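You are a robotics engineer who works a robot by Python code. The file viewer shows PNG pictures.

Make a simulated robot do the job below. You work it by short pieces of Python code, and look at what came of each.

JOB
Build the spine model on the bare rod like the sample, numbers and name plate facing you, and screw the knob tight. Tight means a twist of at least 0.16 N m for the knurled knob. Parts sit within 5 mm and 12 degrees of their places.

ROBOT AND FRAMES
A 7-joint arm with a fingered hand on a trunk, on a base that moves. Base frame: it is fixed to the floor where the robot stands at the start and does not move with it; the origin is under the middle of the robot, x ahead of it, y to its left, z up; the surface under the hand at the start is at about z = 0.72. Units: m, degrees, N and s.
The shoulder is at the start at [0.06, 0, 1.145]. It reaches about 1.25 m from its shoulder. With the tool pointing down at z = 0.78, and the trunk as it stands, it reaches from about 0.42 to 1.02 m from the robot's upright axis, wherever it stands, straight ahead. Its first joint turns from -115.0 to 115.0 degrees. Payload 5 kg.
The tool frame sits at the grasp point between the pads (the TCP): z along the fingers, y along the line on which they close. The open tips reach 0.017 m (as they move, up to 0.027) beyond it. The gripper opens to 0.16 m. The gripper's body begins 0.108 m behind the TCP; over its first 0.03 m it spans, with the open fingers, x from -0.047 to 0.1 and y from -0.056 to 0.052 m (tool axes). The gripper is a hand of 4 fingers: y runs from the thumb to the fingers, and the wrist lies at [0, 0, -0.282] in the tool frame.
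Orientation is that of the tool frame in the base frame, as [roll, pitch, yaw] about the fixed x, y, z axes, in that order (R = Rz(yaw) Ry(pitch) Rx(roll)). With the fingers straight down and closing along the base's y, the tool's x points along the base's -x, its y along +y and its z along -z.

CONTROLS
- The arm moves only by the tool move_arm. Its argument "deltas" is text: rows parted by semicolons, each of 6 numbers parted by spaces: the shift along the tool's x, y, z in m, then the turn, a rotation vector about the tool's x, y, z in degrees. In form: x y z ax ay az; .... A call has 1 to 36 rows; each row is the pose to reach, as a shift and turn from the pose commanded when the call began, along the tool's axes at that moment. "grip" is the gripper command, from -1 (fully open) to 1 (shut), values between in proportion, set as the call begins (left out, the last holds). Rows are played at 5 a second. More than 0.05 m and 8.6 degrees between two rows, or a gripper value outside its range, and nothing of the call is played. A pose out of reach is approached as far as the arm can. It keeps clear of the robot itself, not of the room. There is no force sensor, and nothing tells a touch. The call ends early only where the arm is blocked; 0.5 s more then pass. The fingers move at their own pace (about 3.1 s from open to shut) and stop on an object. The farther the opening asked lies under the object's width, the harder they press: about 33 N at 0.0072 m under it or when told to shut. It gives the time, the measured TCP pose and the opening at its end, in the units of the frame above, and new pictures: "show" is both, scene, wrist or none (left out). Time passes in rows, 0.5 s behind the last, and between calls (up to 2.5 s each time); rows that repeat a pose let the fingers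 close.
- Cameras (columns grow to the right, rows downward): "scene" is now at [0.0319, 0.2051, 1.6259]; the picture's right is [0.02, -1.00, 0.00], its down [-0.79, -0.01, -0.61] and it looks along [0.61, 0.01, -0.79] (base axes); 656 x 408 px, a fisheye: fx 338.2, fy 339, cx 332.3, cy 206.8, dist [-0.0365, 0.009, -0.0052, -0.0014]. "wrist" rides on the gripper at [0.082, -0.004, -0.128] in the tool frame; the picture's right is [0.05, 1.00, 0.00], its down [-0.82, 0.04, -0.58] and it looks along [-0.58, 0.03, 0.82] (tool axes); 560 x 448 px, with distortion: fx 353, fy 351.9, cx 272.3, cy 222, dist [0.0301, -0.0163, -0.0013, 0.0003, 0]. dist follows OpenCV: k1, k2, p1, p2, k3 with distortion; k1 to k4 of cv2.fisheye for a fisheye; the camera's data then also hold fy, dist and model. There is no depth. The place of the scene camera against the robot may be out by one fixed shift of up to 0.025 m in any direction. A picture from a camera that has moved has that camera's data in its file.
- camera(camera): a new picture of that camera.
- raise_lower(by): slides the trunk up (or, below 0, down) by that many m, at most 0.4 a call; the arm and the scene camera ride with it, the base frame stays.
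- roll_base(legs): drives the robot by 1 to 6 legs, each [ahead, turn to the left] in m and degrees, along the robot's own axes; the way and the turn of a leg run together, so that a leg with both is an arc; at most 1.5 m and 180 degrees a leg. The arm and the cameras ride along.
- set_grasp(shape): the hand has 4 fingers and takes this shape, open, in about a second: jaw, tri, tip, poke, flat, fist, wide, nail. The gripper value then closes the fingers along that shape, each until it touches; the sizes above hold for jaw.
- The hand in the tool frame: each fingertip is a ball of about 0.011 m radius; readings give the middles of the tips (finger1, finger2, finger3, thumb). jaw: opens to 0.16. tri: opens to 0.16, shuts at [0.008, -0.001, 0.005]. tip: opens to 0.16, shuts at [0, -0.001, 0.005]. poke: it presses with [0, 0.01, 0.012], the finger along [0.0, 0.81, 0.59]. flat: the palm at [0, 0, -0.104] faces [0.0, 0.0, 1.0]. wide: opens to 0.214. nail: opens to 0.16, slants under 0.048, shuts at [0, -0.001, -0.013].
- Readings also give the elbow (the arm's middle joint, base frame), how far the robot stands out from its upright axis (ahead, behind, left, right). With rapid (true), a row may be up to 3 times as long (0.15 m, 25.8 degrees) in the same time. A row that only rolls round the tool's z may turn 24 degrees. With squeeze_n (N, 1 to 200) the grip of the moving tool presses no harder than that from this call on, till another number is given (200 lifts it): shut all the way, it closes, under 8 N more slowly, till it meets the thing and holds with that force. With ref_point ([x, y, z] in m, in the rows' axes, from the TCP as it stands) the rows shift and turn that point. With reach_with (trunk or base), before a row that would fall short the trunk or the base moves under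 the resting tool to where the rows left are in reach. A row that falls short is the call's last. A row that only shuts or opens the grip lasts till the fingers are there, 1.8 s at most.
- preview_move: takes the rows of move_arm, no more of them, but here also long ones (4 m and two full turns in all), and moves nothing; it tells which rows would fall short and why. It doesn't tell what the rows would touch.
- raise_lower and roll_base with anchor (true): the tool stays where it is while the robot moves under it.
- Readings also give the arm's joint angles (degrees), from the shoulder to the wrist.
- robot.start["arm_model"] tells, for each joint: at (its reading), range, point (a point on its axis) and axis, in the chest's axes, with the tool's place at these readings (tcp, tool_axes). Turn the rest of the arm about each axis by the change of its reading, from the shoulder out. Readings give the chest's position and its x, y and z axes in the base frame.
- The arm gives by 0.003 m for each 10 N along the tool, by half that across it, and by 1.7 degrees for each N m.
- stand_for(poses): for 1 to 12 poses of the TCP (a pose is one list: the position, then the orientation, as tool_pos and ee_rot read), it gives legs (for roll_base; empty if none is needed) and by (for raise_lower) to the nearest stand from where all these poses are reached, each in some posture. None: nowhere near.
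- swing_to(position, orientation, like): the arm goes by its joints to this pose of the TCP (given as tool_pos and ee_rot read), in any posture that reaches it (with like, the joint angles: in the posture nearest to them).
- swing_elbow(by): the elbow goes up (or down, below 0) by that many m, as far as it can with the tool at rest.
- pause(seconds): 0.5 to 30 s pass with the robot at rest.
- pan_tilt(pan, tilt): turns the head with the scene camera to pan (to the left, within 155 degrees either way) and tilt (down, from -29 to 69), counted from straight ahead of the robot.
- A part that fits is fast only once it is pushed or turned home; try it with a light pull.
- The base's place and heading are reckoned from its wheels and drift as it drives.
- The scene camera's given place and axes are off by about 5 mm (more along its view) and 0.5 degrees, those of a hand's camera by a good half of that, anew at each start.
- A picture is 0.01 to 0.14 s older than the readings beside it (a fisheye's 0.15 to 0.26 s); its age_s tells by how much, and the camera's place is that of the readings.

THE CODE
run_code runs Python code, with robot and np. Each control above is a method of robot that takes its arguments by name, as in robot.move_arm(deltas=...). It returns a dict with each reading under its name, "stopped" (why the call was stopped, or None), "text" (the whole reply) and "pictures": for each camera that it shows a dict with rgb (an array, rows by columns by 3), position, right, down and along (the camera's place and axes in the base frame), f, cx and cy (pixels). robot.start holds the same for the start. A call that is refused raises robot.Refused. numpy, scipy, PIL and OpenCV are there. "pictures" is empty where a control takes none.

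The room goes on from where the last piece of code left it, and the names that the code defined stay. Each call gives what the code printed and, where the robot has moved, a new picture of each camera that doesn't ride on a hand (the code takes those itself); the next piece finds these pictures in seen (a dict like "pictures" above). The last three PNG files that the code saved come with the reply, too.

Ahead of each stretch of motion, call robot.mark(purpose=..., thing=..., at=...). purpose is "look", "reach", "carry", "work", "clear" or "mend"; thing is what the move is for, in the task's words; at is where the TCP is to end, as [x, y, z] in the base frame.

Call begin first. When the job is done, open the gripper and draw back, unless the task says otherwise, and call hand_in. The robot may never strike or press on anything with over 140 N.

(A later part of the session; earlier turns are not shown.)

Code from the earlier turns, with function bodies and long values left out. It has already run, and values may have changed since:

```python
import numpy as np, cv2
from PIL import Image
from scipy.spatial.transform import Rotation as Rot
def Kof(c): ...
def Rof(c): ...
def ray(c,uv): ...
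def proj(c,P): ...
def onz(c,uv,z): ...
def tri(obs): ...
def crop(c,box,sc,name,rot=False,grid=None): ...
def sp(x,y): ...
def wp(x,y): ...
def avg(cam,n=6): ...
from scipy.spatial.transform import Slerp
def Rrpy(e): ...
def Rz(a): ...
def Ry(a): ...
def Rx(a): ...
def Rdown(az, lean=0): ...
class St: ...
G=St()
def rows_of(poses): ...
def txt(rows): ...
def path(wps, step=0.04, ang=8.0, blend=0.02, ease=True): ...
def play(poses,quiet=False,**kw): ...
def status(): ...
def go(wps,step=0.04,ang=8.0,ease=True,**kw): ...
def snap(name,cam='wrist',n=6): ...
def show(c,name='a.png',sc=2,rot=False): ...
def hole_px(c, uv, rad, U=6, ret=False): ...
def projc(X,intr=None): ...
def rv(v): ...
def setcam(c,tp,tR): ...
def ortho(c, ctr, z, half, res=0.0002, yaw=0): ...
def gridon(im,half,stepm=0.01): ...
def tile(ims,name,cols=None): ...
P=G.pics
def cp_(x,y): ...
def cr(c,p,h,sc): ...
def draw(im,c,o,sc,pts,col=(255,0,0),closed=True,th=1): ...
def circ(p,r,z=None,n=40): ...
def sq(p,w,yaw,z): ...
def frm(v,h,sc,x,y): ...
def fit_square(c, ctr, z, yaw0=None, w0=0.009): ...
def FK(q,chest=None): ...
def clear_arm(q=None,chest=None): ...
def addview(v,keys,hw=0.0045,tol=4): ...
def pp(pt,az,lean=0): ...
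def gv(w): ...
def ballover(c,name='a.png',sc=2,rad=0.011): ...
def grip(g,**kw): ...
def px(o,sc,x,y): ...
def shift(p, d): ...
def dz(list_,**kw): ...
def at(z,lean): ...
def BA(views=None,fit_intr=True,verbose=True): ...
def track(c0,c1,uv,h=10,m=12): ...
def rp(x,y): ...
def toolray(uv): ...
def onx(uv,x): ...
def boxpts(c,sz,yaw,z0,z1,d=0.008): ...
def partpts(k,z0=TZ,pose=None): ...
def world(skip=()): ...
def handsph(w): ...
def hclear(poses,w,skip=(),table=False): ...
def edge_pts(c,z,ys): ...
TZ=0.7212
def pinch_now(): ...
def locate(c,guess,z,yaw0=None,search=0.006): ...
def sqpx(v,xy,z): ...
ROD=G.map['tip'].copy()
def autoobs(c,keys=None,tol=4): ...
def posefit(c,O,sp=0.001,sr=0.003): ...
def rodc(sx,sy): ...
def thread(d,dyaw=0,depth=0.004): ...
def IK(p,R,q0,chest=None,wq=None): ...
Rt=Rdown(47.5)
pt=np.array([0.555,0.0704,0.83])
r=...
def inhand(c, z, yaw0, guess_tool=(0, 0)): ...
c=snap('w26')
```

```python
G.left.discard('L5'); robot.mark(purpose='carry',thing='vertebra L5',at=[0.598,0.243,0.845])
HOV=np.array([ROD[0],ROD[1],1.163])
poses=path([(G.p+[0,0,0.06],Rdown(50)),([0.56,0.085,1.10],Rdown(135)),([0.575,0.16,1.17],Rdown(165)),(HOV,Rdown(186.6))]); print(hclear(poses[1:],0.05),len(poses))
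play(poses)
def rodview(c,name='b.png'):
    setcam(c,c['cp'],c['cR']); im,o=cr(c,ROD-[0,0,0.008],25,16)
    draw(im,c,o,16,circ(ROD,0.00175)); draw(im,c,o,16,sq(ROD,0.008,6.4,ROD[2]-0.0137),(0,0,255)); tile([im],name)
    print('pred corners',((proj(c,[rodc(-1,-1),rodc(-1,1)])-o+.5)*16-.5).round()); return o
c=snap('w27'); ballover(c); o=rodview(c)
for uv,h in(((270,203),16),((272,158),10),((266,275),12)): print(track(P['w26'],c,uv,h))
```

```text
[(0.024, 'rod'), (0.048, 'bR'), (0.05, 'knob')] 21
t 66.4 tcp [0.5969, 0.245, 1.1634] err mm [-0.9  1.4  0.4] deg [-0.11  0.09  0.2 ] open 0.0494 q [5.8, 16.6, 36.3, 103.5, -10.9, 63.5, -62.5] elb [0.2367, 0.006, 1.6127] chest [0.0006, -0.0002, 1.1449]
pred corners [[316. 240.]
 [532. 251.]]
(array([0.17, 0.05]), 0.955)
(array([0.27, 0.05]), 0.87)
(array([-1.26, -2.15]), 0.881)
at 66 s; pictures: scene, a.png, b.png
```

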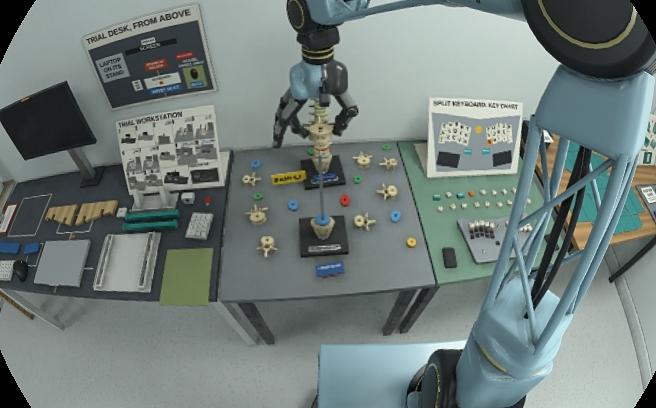

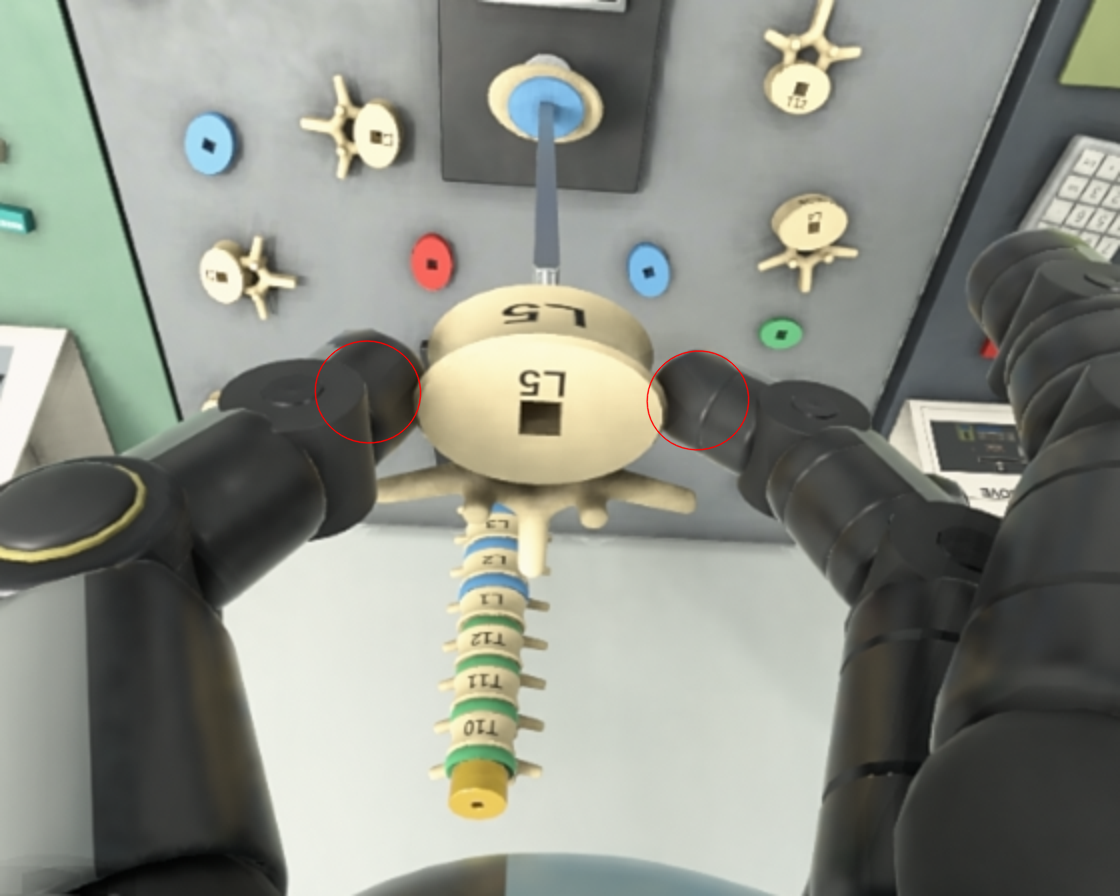

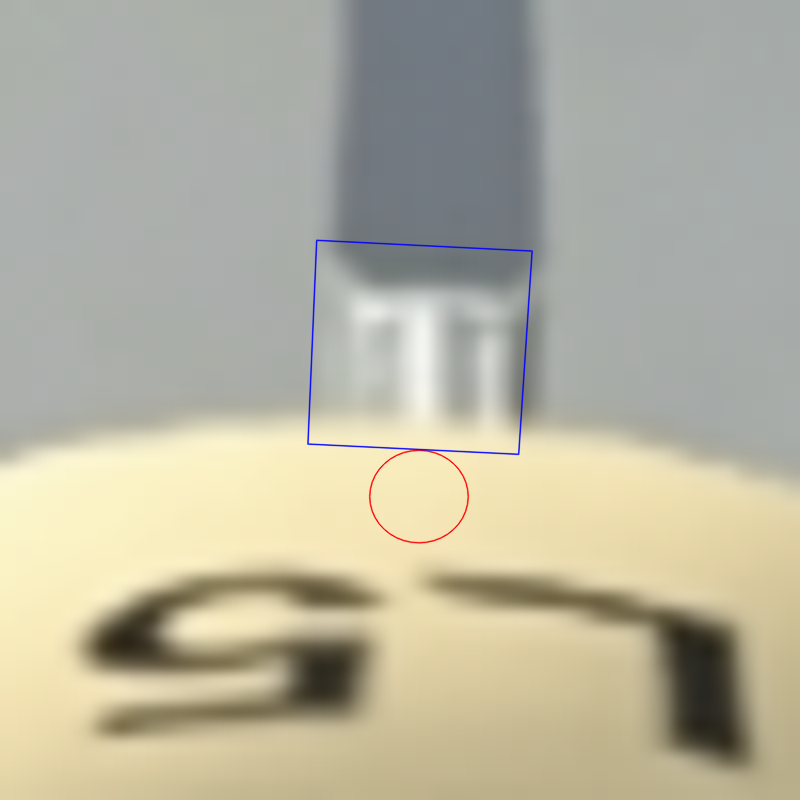

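```python
refL,refR=px(o,16,331,245),px(o,16,546,256); G.rodref=(P['w27'],refL,refR)
def rodobs(c):
    c0,a,b=G.rodref; m=(a+b)/2; ctr=(m[0],m[1]-2)
    A=cv2.cvtColor(c0['rgb'],cv2.COLOR_RGB2GRAY).astype(np.float32); B=cv2.cvtColor(c['rgb'],cv2.COLOR_RGB2GRAY).astype(np.float32)
    x,y=int(round(m[0])),int(round(m[1])); T=A[y-10:y+7,x-12:x+13]; M=9
    setcam(c,c['cp'],c['cR']); pr=proj(c,[rodc(-1,-1),rodc(-1,1)]).mean(0); sx,sy=np.round(pr-m).astype(int)
    r=cv2.matchTemplate(B[y+sy-10-M:y+sy+7+M,x+sx-12-M:x+sx+13+M],T,cv2.TM_CCOEFF_NORMED); j,i=np.unravel_index(r.argmax(),r.shape)
    pk=lambda a,b,c:0.5*(a-c)/(a-2*b+c)
    d=np.array([sx+i-M+pk(*r[j,i-1:i+2]),sy+j-M+pk(*r[j-1:j+2,i])]); print('rod match',round(float(r.max()),2),'off px',(m+d-pr).round(2))
    return [('rod',(rodc(-1,-1)+rodc(-1,1))/2,m+d,0.25)]
def align(c,hb):
    O=rodobs(c)+autoobs(c); posefit(c,O); d=ROD-(c['ep']+c['eR']@np.array(hb)); print('to tip',d); return d
d=align(c,[0.0011,-0.0009,0.0207])
thread(d,-0.3)
c=snap('w28'); print([track(P['w27'],c,uv,h) for uv,h in(((270,203),16),((272,158),10))])
```

```text
rod match 1.0 off px [0.91 0.34]
pose err mm [-0.48 -0.35  1.29] deg [-0.2   0.11  0.32] {'rod': 0.0, 'L4': 0.1, 'bR': 0.1, 'L1': 0.1, 'red': 0.1, 'T12': 0.3, 'L2': 0.2, 'gL': 0.0, 'bM': 0.2, 'sknob': 0.1}
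to tip [ 0.0015  0.0014 -0.0412]
t 67.7 tcp [0.6, 0.2452, 1.1185] err mm [0.7 0.2 0.7] deg [-0.11  0.09  0.  ] open 0.0494 q [4.5, 19.2, 35.3, 106.4, -12.9, 58.5, -60.2] elb [0.2577, 0.0076, 1.6044] chest [0.001, -0.0004, 1.1449]
[(array([0.  , 0.02]), 1.0), (array([-0.03,  0.02]), 0.999)]
at 68 s; pictures: scene
```

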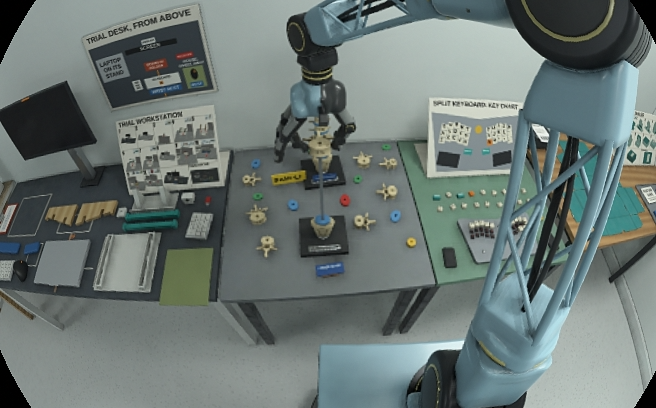

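```python
def slide(zend,slow=(0.005,0.010,0.016,0.026),step=0.022,endslow=False):
    L=G.p[2]-zend; ds=[s for s in slow if s<L-0.002]; s=ds[-1] if ds else 0
    tail=[0.011,0.003,0] if endslow else [0.008,0]
    tail=[L-t for t in tail if L-t>s+0.001]; n=int(np.ceil((tail[0]-s)/step))
    ds+=list(np.linspace(s,tail[0],n+1)[1:])+tail[1:]
    return dz(ds)
slide(1.008)
c=snap('w29'); ballover(c); print([track(P['w27'],c,uv,h) for uv,h in(((272,158),10),)])
```

```text
t 70.1 tcp [0.5975, 0.2458, 1.0069] err mm [-1.8  0.8 -1.1] deg [-0.01  0.1   0.  ] open 0.0493 q [1.2, 26.4, 31.7, 112.0, -18.7, 46.7, -55.3] elb [0.3158, 0.0166, 1.5762] chest [0.0009, -0.0004, 1.1449]
[(array([ 0.05, -0.06]), 0.985)]
at 70 s; pictures: scene, a.png
```

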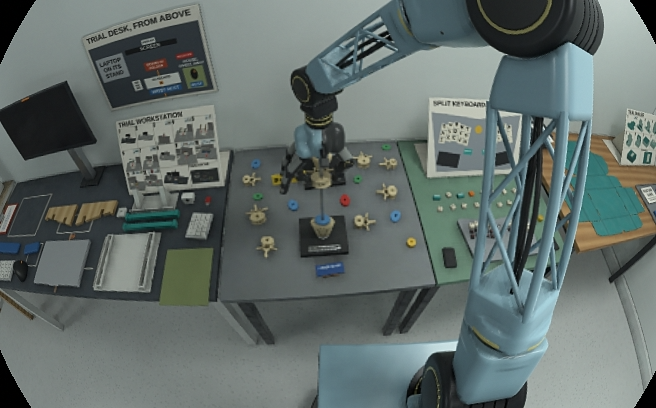

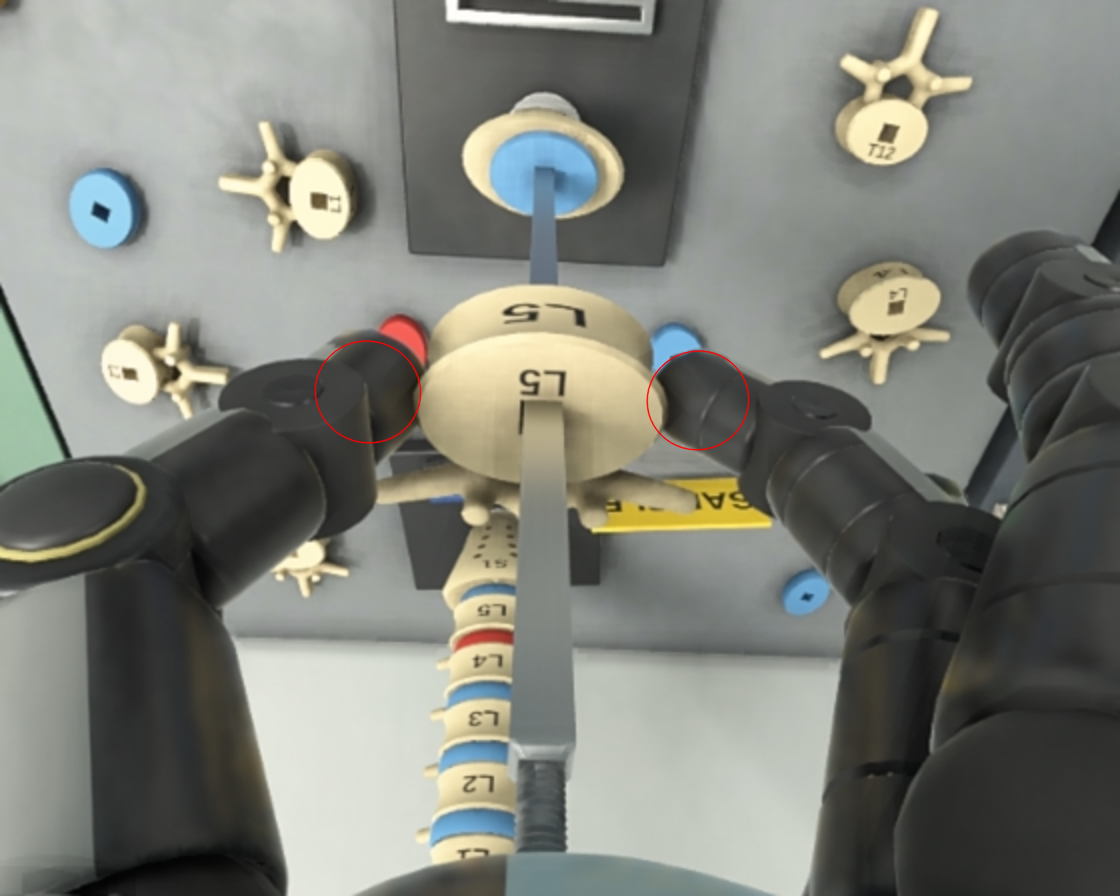

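```python
def release(name,w):
    robot.mark(purpose='clear',thing=name,at=[float(v) for v in np.round(G.p,3)]); grip(gv(w))
release('vertebra L5',0.068); G.stack=0.8515
c=snap('w30'); show(c,'a.png',2,True)
t=G.map['red']
poses=path([([ROD[0],ROD[1],1.155],G.R),([0.70,0.19,1.145],Rdown(185)),([t[0],t[1],1.0],Rdown(184.3)),([t[0],t[1],0.775],Rdown(184.3))]); print(hclear(poses,0.068,skip=('red',)),len(poses))
```

```text
t 71.8 open 0.0675 [-0.0001, 0.044, 0.0061] [-0.0006, -0.0463, 0.0041] None
[(0.022, 'rod'), (0.031, 'sample'), (0.042, 'stack')] 18
at 72 s; pictures: scene, a.png
```

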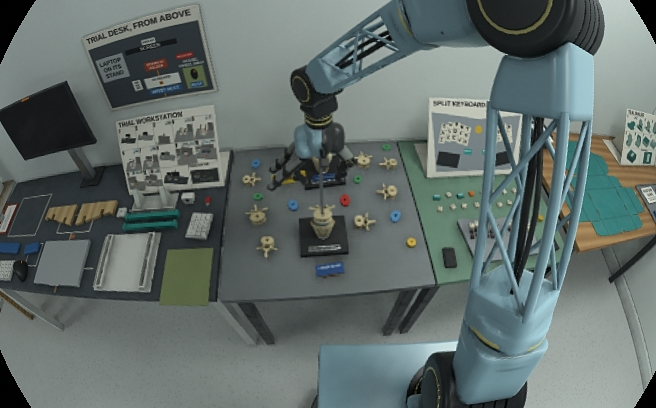

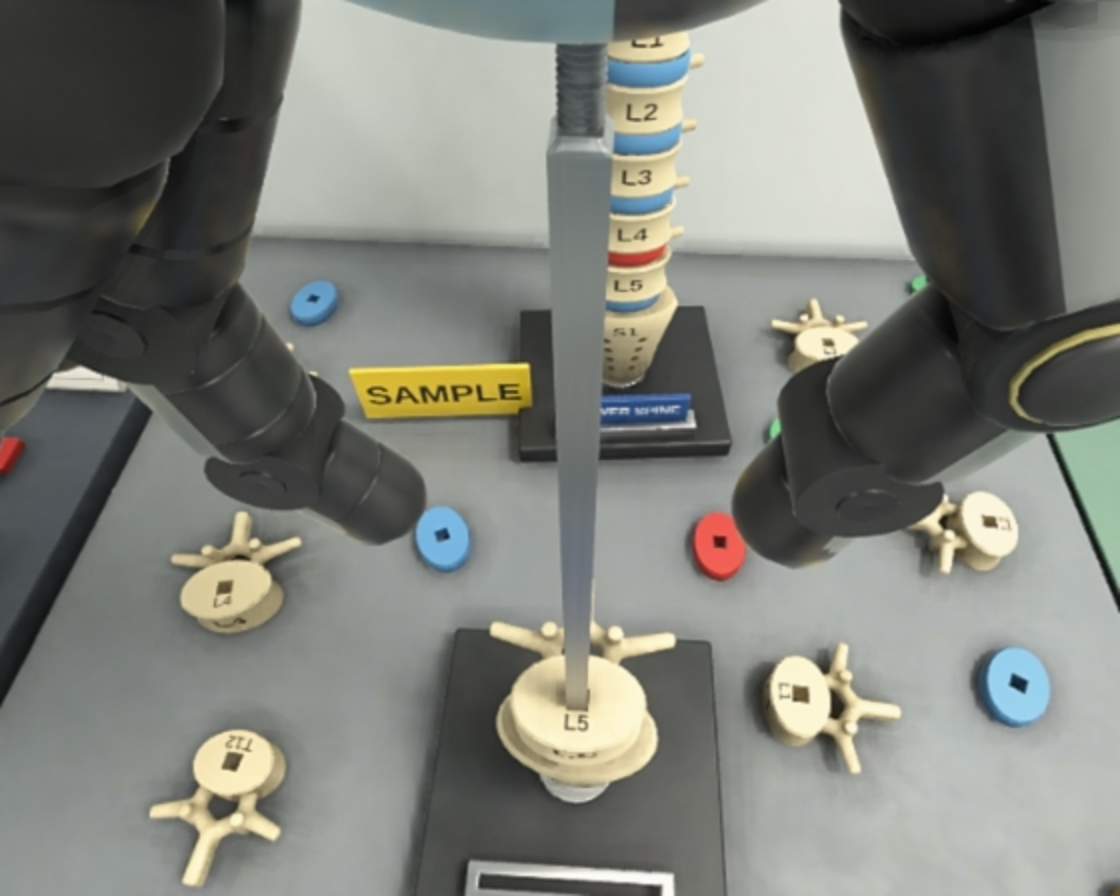

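```python
def dense(poses,n=4):
    out=[];pr=(G.p,G.R)
    for p,R in poses:
        sl=Slerp([0,1],Rot.from_matrix([pr[1],R]))
        for t in np.arange(1,n+1)/n: out.append((pr[0]+(p-pr[0])*t,sl(t).as_matrix()))
        pr=(p,R)
    return out
def safe(poses,w,skip=(),first=0,lim=0.012):
    d=dense(poses)[first*4:]; h=hclear(d,w,skip); print('clear',h,'rows',len(poses))
    if h[0][0]<lim: raise RuntimeError('too close')
    return poses
poses=path([([ROD[0]+0.065,ROD[1]+0.005,1.045],G.R),([t[0]-0.005,t[1]+0.01,1.02],Rdown(185)),([t[0],t[1],0.775],Rdown(184.3))])
safe(poses,0.068,('red',),1)
robot.mark(purpose='reach',thing='red disc',at=[0.745,0.173,0.74])
play(poses); print(clear_arm())
c=snap('w31'); ballover(c); print(locate(c,t,0.7325,184.3),t)
```

```text
clear [(0.025, 'rod'), (0.031, 'sample'), (0.042, 'stack')] rows 13
t 74.9 tcp [0.7461, 0.1755, 0.7743] err mm [ 1.3  2.  -0.7] deg [-0.  -0.   0.2] open 0.0676 q [-0.2, 54.0, 20.1, 94.8, -28.2, 36.2, -58.7] elb [0.488, 0.0148, 1.4075] chest [0.0009, -0.0005, 1.1449]
{'rod': 0.085, 'sample': 0.071}
(array([0.7427, 0.1713, 0.7325]), np.float64(182.85476977175108), np.float64(8.619861313524488)) [0.7448 0.1735 0.7323]
at 75 s; pictures: scene, a.png
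```

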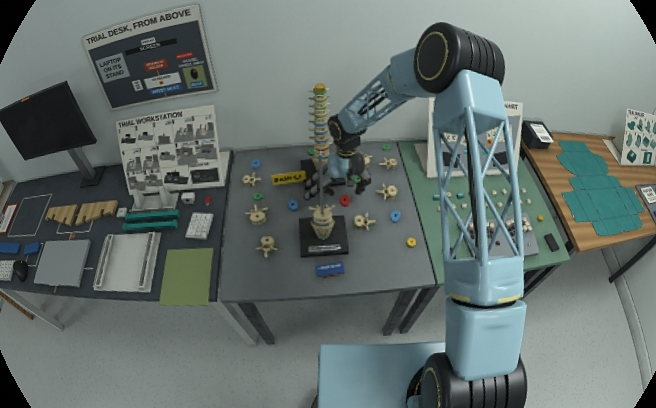

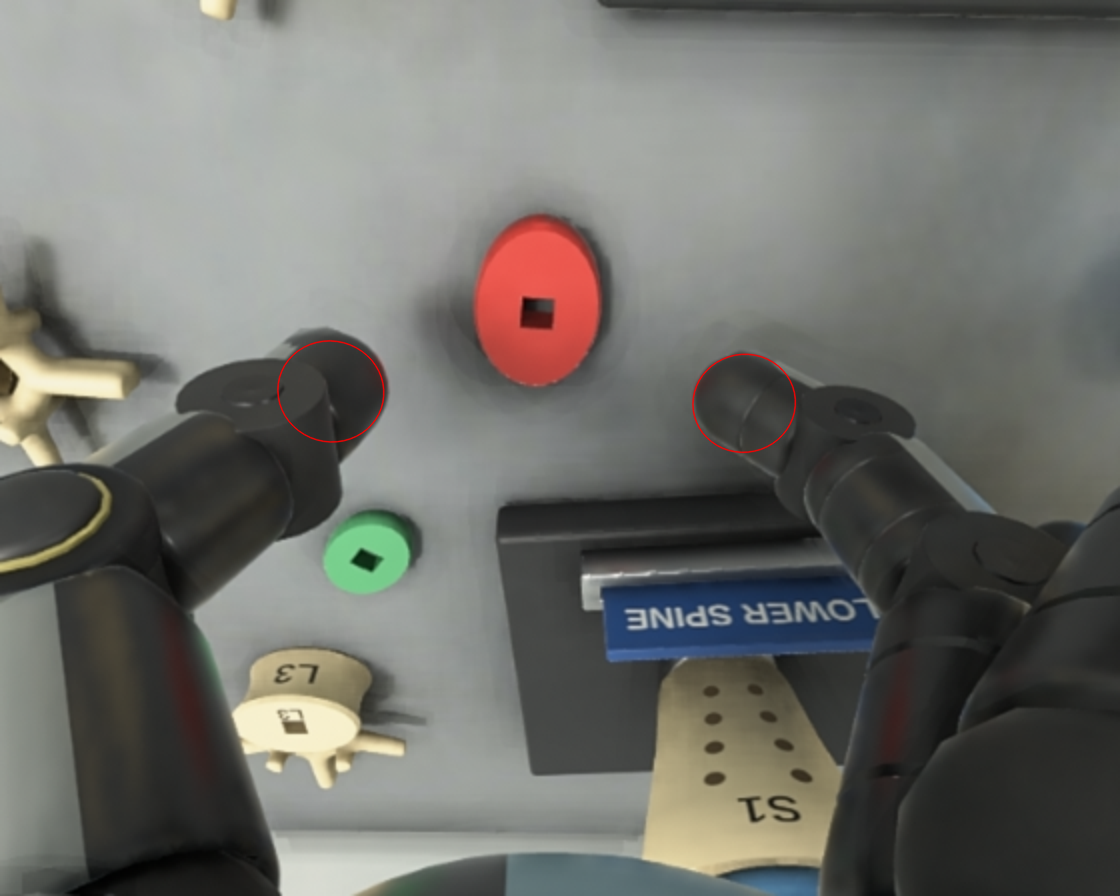

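```python
p,y,w=locate(c,t,0.7325,184.3)
go([([p[0]+0.0003,p[1]+0.0003,0.7397],Rdown(183.3))],step=0.015,grip=gv(0.05))
c=snap('w32'); print(inhand(c,0.7323,183.3))
```

```text
t 76.2 tcp [0.7438, 0.172, 0.7404] err mm [0.8 0.4 0.7] deg [-0.1  -0.01  0.2 ] open 0.0485 q [-1.0, 56.7, 18.5, 94.6, -28.9, 33.5, -57.3] elb [0.5031, 0.0206, 1.3844] chest [0.0008, -0.0005, 1.1449]
(array([-0.0012,  0.0016,  0.0074]), np.float64(0.33959973038349744), np.float64(8.694426637812148))
at 76 s; pictures: scene
```

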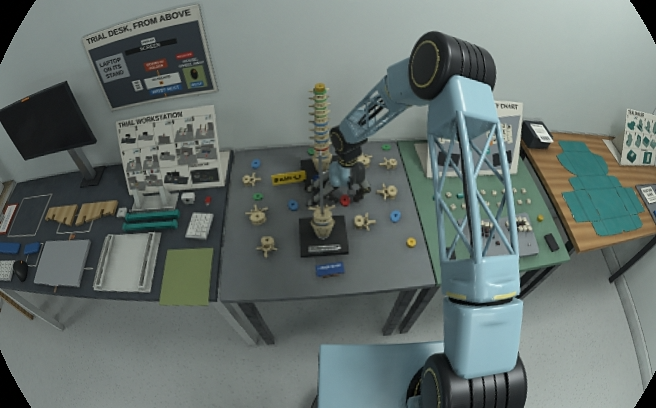

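```python
grip(1,squeeze_n=8)
c=snap('w33'); ballover(c); print(inhand(c,0.7323,183.3))
```

```text
t 77.9 open 0.0288 [0.0005, 0.0251, 0.0057] [-0.0008, -0.026, 0.0039] None
(array([-0.0015, -0.0002,  0.0074]), np.float64(-0.20111667906849107), np.float64(8.720162393171277))
at 78 s; pictures: scene, a.png
```

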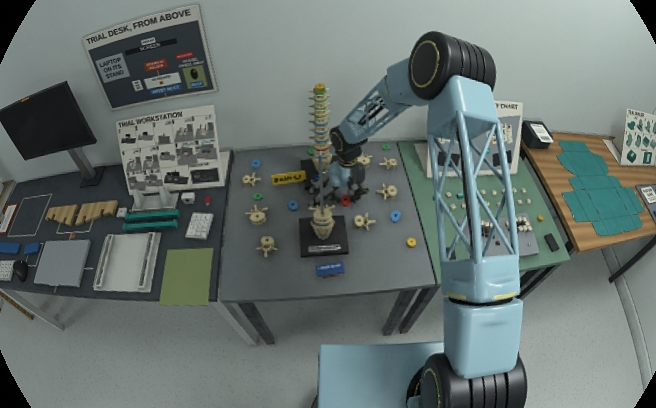

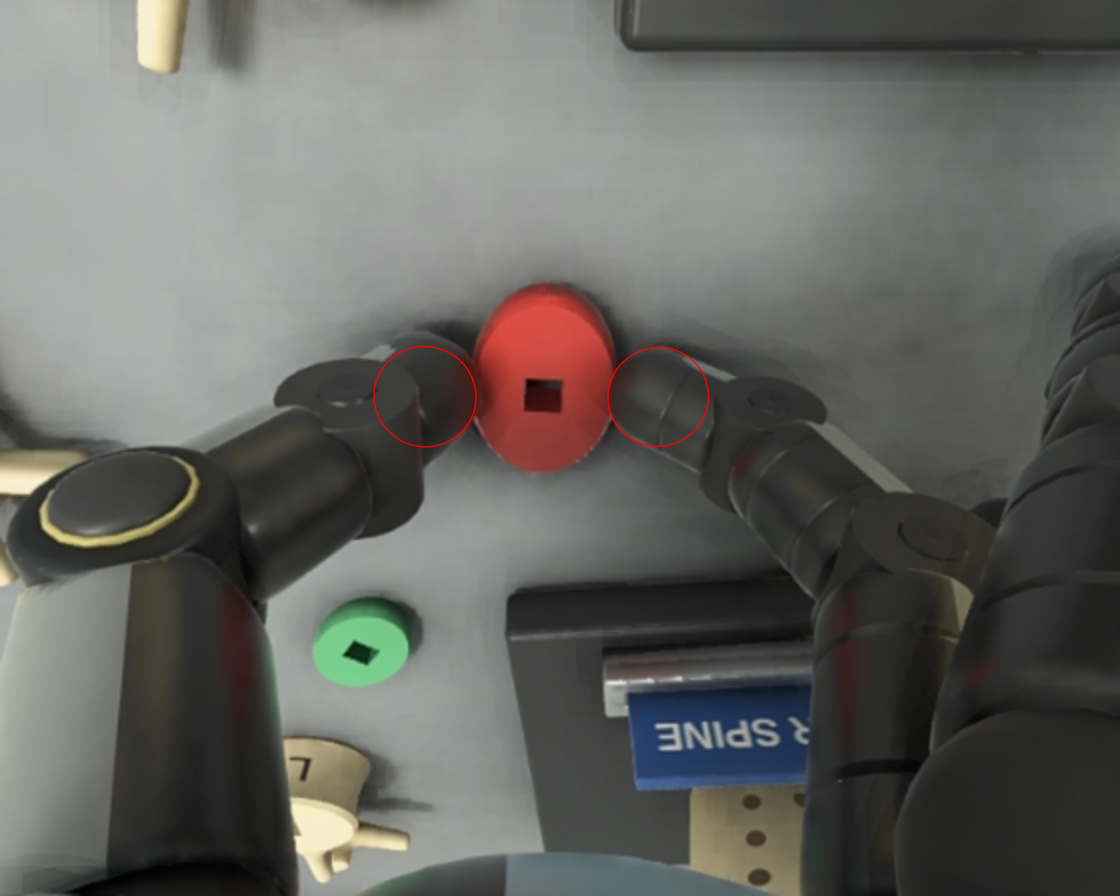

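```python
def liftcheck(ref,uv=(272,196),h=16):
    dz([-0.006,-0.02,-0.04],quiet=True); c=snap('tmp',n=3); d,s=track(ref,c,uv,h); print('lift',d,s,G.last['opening'])
    if np.linalg.norm(d)>2.5 or s<0.7: ballover(c); raise RuntimeError('slipped')
G.left.discard('red'); robot.mark(purpose='carry',thing='red disc',at=[0.598,0.243,1.008])
liftcheck(P['w33'])
poses=path([([0.738,0.172,1.10],Rdown(150)),([0.69,0.195,1.175],Rdown(125)),(HOV,Rdown(96.6))]); safe(poses,0.03)
play(poses)
c=snap('w34'); ballover(c); o=rodview(c); print(track(P['w33'],c,(272,196),16))
```

```text
lift [0.   2.56] 0.884 0.0285
Traceback (most recent call last):
  File "code57", line 6, in <module>
    liftcheck(P['w33'])
    ~~~~~~~~~^^^^^^^^^^
  File "code57", line 4, in liftcheck
    if np.linalg.norm(d)>2.5 or s<0.7: ballover(c); raise RuntimeError('slipped')
                                                    ^^^^^^^^^^^^^^^^^^^^^^^^^^^^^
RuntimeError: slipped
at 79 s; pictures: scene, a.png
```

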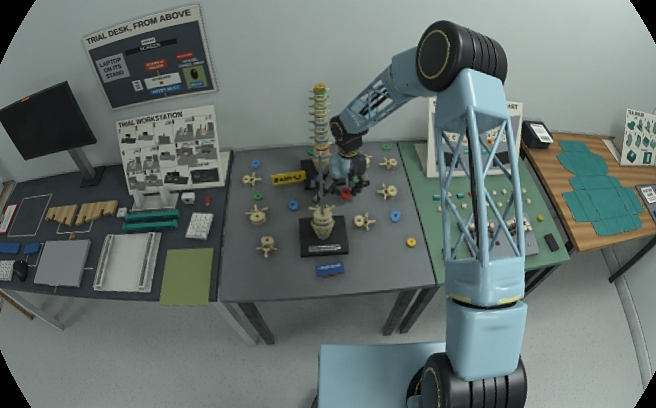

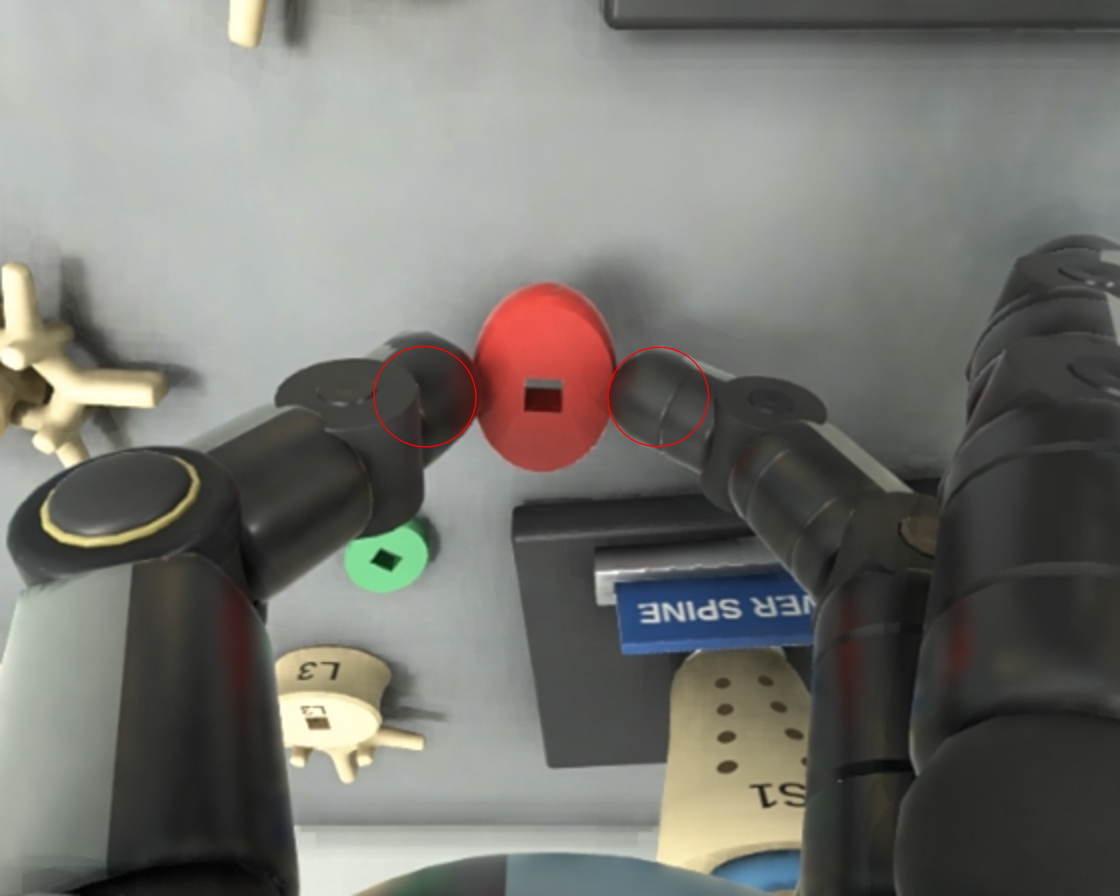

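```python
def blob(c,col):
    h=cv2.cvtColor(c['rgb'],cv2.COLOR_RGB2HSV).astype(int); H,S,V=h[...,0],h[...,1],h[...,2]
    m={'r':(H<10)|(H>170),'b':(H>95)&(H<112),'g':(H>55)&(H<85)}[col]&(S>80)&(V>60)
    w=np.zeros_like(m); w[135:245,215:330]=True; m=(m&w).astype(np.uint8); m=cv2.morphologyEx(m,cv2.MORPH_OPEN,np.ones((3,3)))
    cs,_=cv2.findContours(m,cv2.RETR_EXTERNAL,cv2.CHAIN_APPROX_NONE)
    if not cs: return np.zeros(3)
    M=cv2.moments(cv2.convexHull(max(cs,key=cv2.contourArea))); return np.array([M['m10']/M['m00'],M['m01']/M['m00'],np.sqrt(M['m00'])]).round(2)
print(blob(P['w33'],'r'),blob(P['tmp'],'r'))
def liftcheck(ref,col):
    dz([-0.006,-0.02,-0.04],quiet=True); c=snap('tmp',n=3); d=blob(c,col)-blob(ref,col); print('lift',d,G.last['opening'])
    if np.abs(d).max()>2.5: ballover(c); raise RuntimeError('slipped')
poses=path([([0.738,0.172,1.10],Rdown(150)),([0.69,0.195,1.175],Rdown(125)),(HOV,Rdown(96.6))]); safe(poses,0.03)
play(poses)
c=snap('w34'); ballover(c); o=rodview(c); print(blob(c,'r'))
```

```text
[269.06 189.36  76.58] [269.49 188.81  76.83]
clear [(0.029, 'sample'), (0.043, 'stack'), (0.046, 'base')] rows 17
t 82.9 tcp [0.5989, 0.2432, 1.1638] err mm [ 1.1 -0.4  0.8] deg [-0.   0.  -0.1] open 0.0001 q [-11.4, 14.4, 15.3, 103.4, -4.2, 62.8, 21.6] elb [0.2165, 0.0445, 1.6194] chest [-0.0003, 0.0002, 1.1461]
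pred corners [[307. 444.]
 [316. 240.]]
[0. 0. 0.]
at 83 s; pictures: scene, a.png, b.png
```

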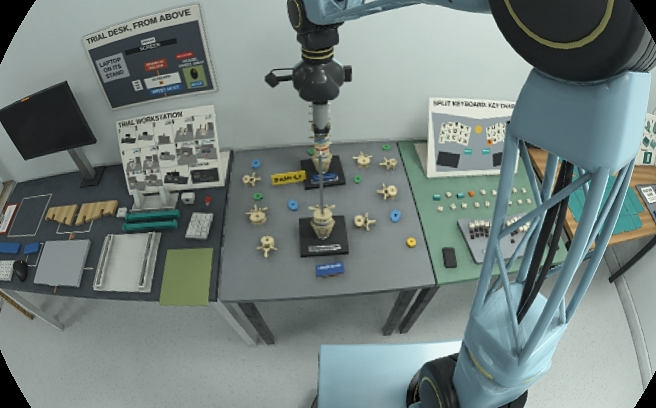

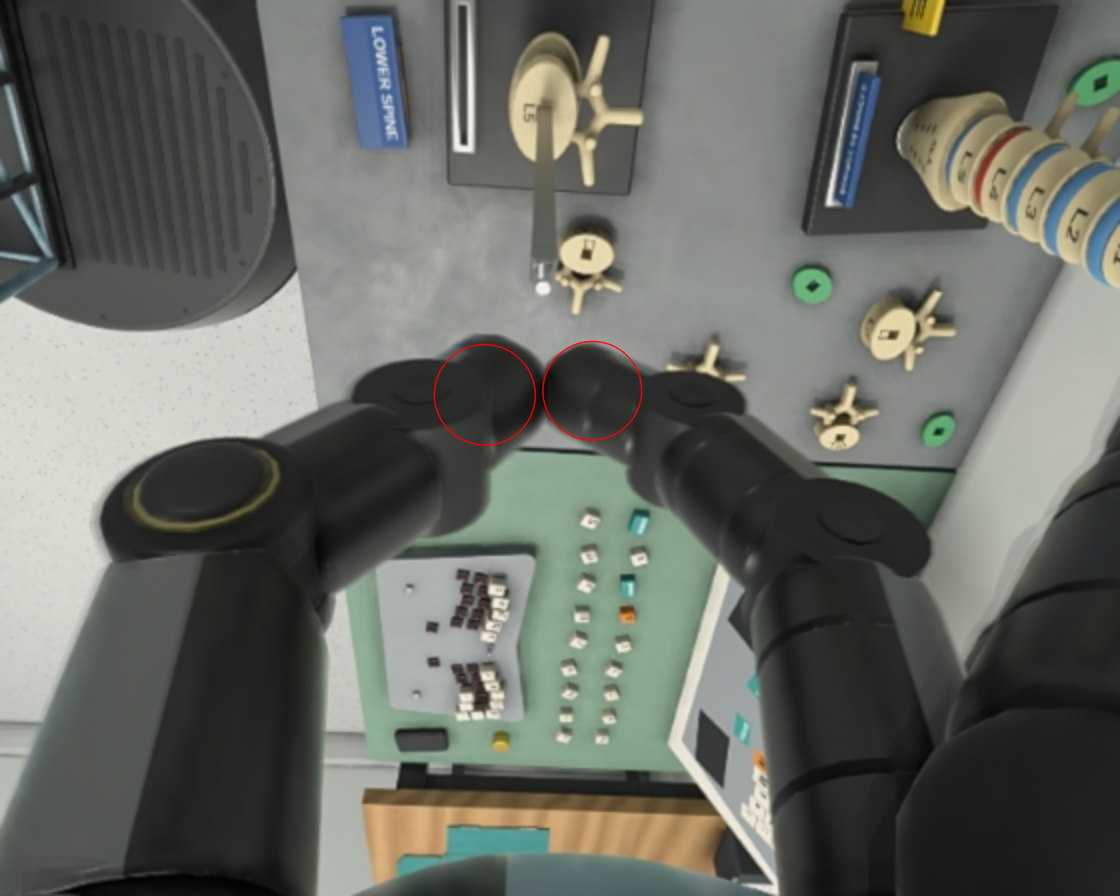

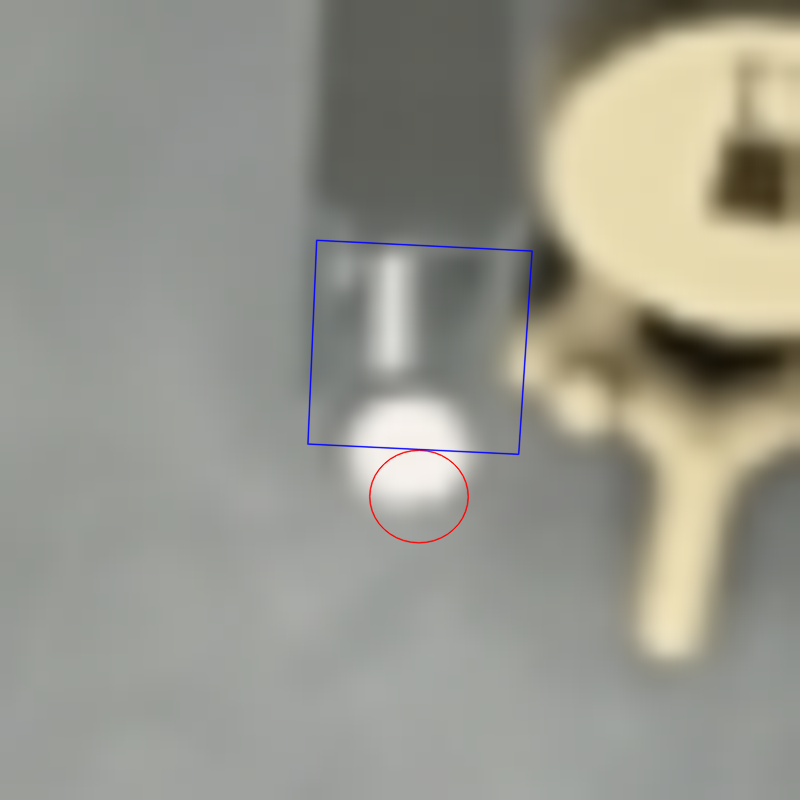

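```python
s=snap('s34','scene'); show(s,'a.png',2.5)
d=np.abs(s['rgb'].astype(int)-P['s1']['rgb'].astype(int)).max(2); 
crop(s,(200,120,460,330),5,'b.png')
h=cv2.cvtColor(s['rgb'],cv2.COLOR_RGB2HSV).astype(int); m=(((h[...,0]<8)|(h[...,0]>172))&(h[...,1]>110)&(h[...,2]>50)).astype(np.uint8)
n,lab,st,ce=cv2.connectedComponentsWithStats(m); print([(ce[i].round(),st[i,4]) for i in range(1,n)])
```

```text
[(array([184.,  55.]), np.int32(80)), (array([156.,  64.]), np.int32(127)), (array([324., 149.]), np.int32(2)), (array([208., 199.]), np.int32(25)), (array([ 15., 208.]), np.int32(8)), (array([ 11., 218.]), np.int32(9)), (array([  5., 230.]), np.int32(17))]
at 84 s; pictures: a.png, b.png
```

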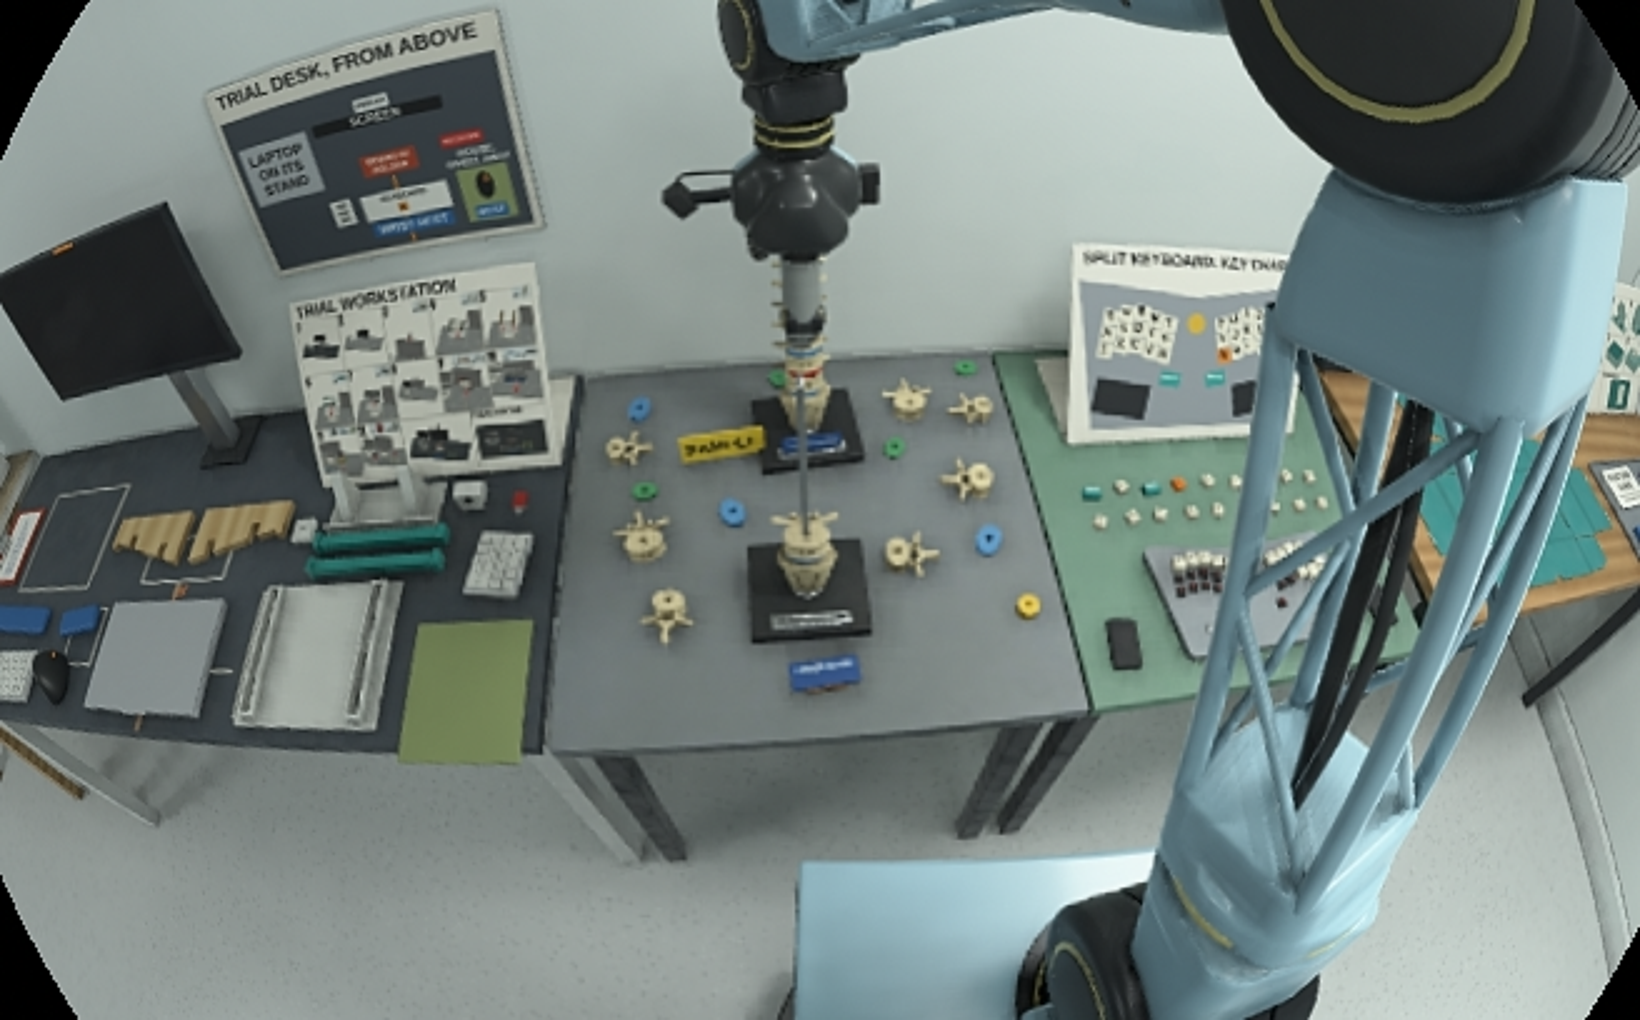

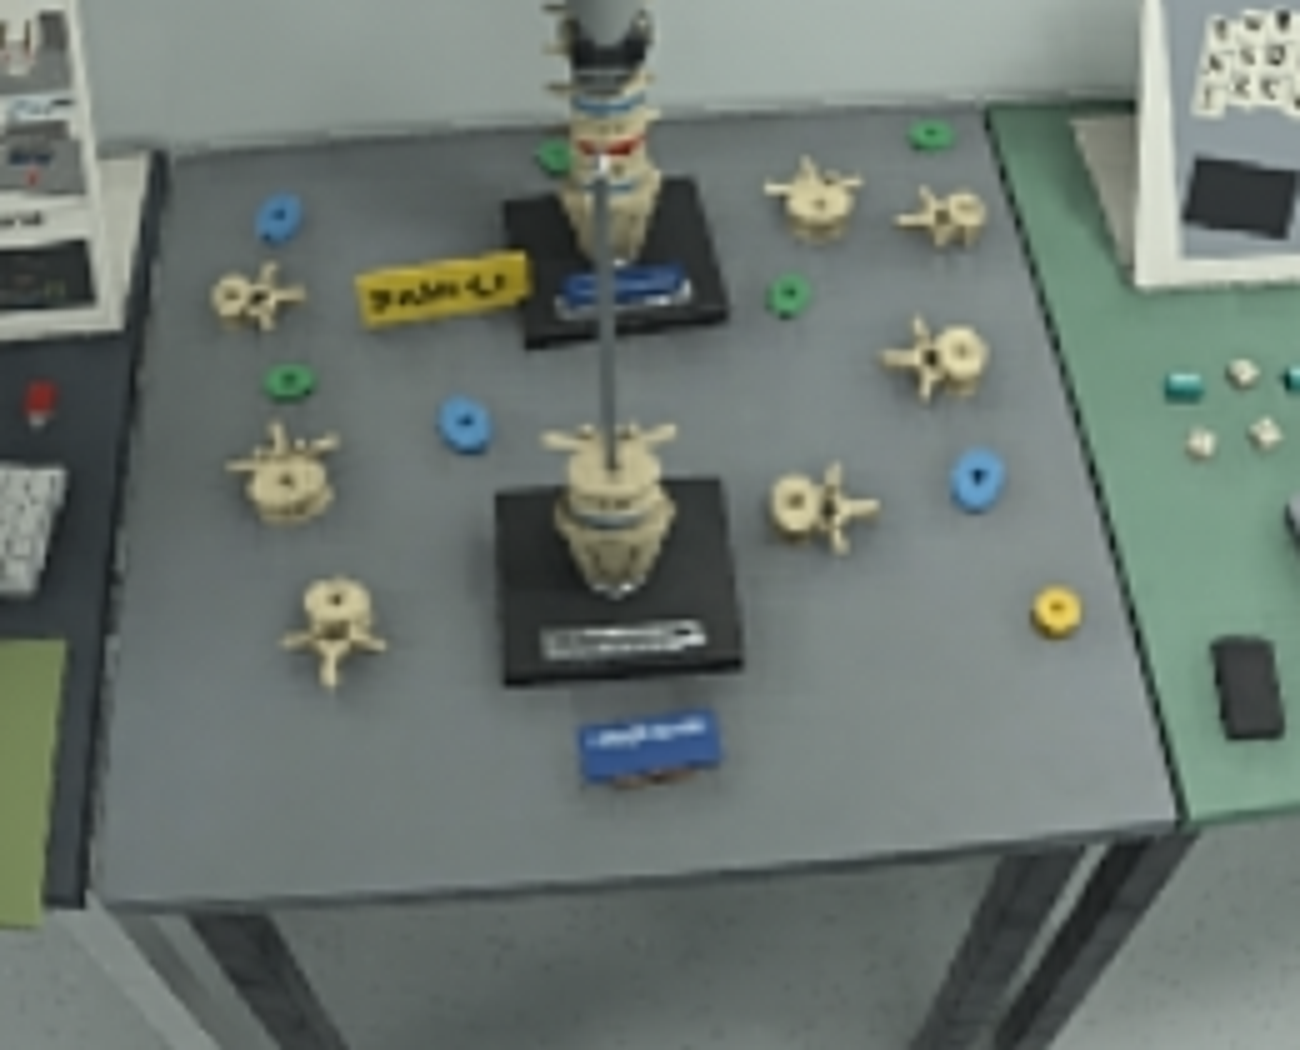

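```python
def reds(c):
    h=cv2.cvtColor(c['rgb'],cv2.COLOR_RGB2HSV).astype(int); m=(((h[...,0]<8)|(h[...,0]>172))&(h[...,1]>90)&(h[...,2]>35)).astype(np.uint8)
    n,lab,st,ce=cv2.connectedComponentsWithStats(m); return [(ce[i].round().tolist(),int(st[i,4])) for i in range(1,n)]
c=snap('w35'); show(c,'a.png',2.5); print(reds(c))
for v in ('s34',): print(reds(P[v]))
print(reds(seen['scene']) if 'scene' in seen else None)
```

```text
[([494.0, 82.0], 101), ([240.0, 290.0], 1), ([239.0, 341.0], 1), ([241.0, 345.0], 1)]
[([184.0, 55.0], 101), ([156.0, 64.0], 180), ([324.0, 149.0], 2), ([208.0, 199.0], 33), ([7.0, 206.0], 2), ([10.0, 221.0], 56)]
[([184.0, 55.0], 100), ([156.0, 65.0], 177), ([208.0, 199.0], 32), ([7.0, 206.0], 2), ([10.0, 221.0], 55)]
at 84 s; pictures: a.png
```

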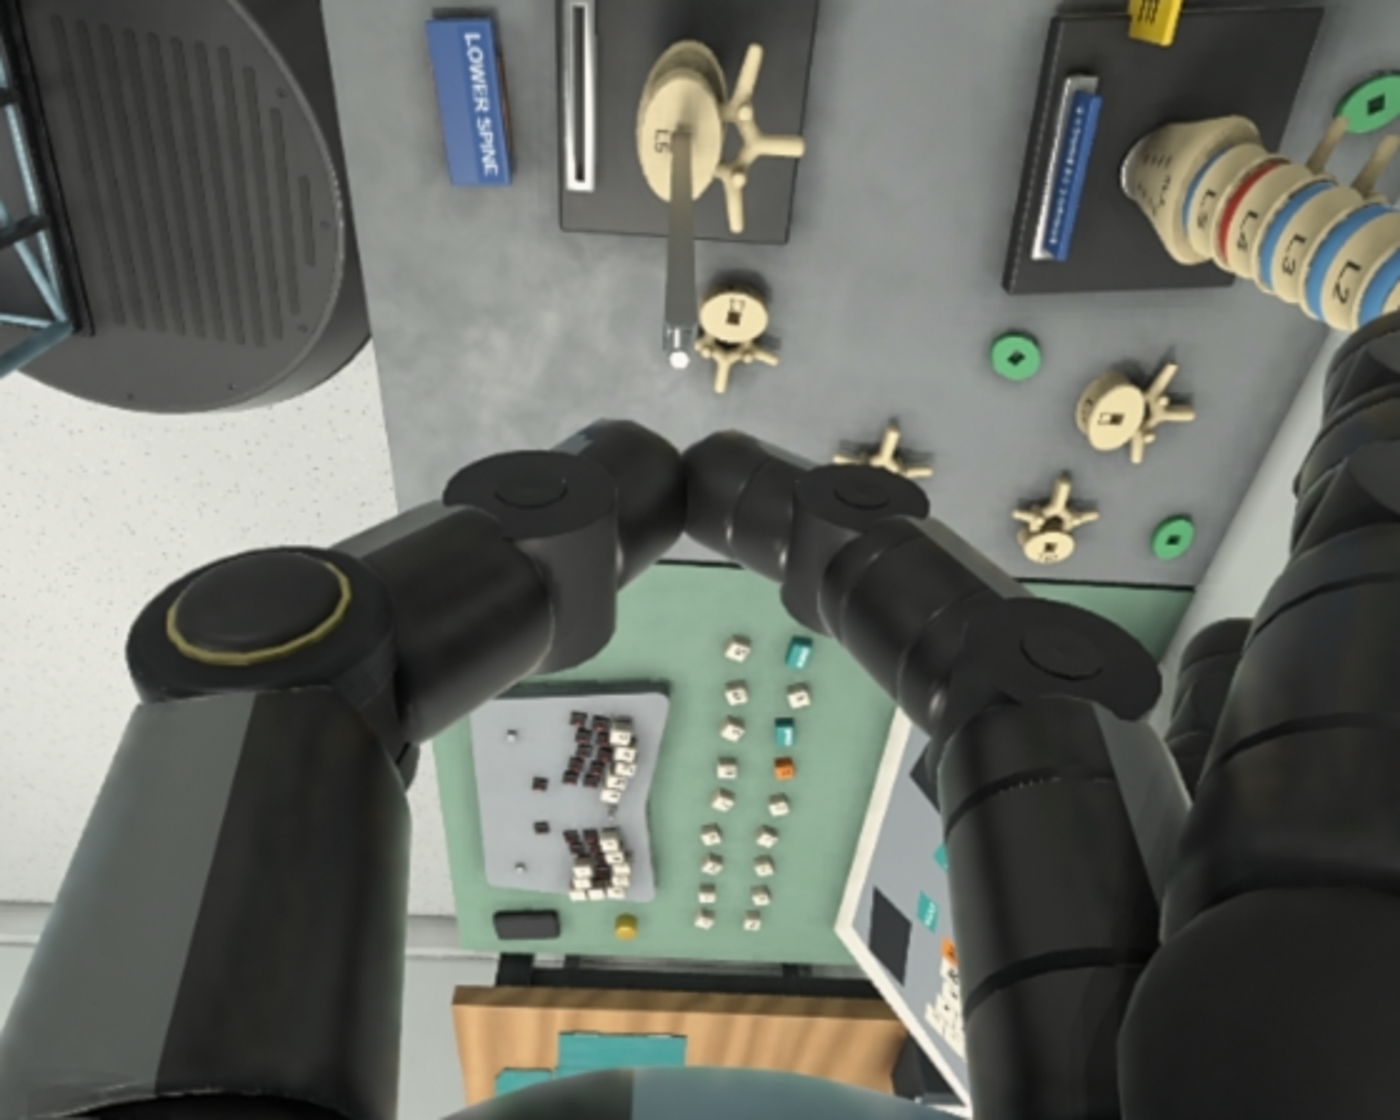

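```python
a=P['s34']['rgb'].astype(float); D=[]
for v in('s1','s2','s3','s4'):
    b=P[v]['rgb'].astype(float); b=b*a.mean()/b.mean() if False else b
    D.append(np.abs(cv2.GaussianBlur(a,(0,0),0.8)-cv2.GaussianBlur(b,(0,0),0.8)).max(2))
D=np.min(D,0); im=np.clip(D*5,0,255).astype(np.uint8)
Image.fromarray(im).resize((1640,1020),Image.BICUBIC).save('a.png')
```

```text
at 84 s; pictures: a.png
```

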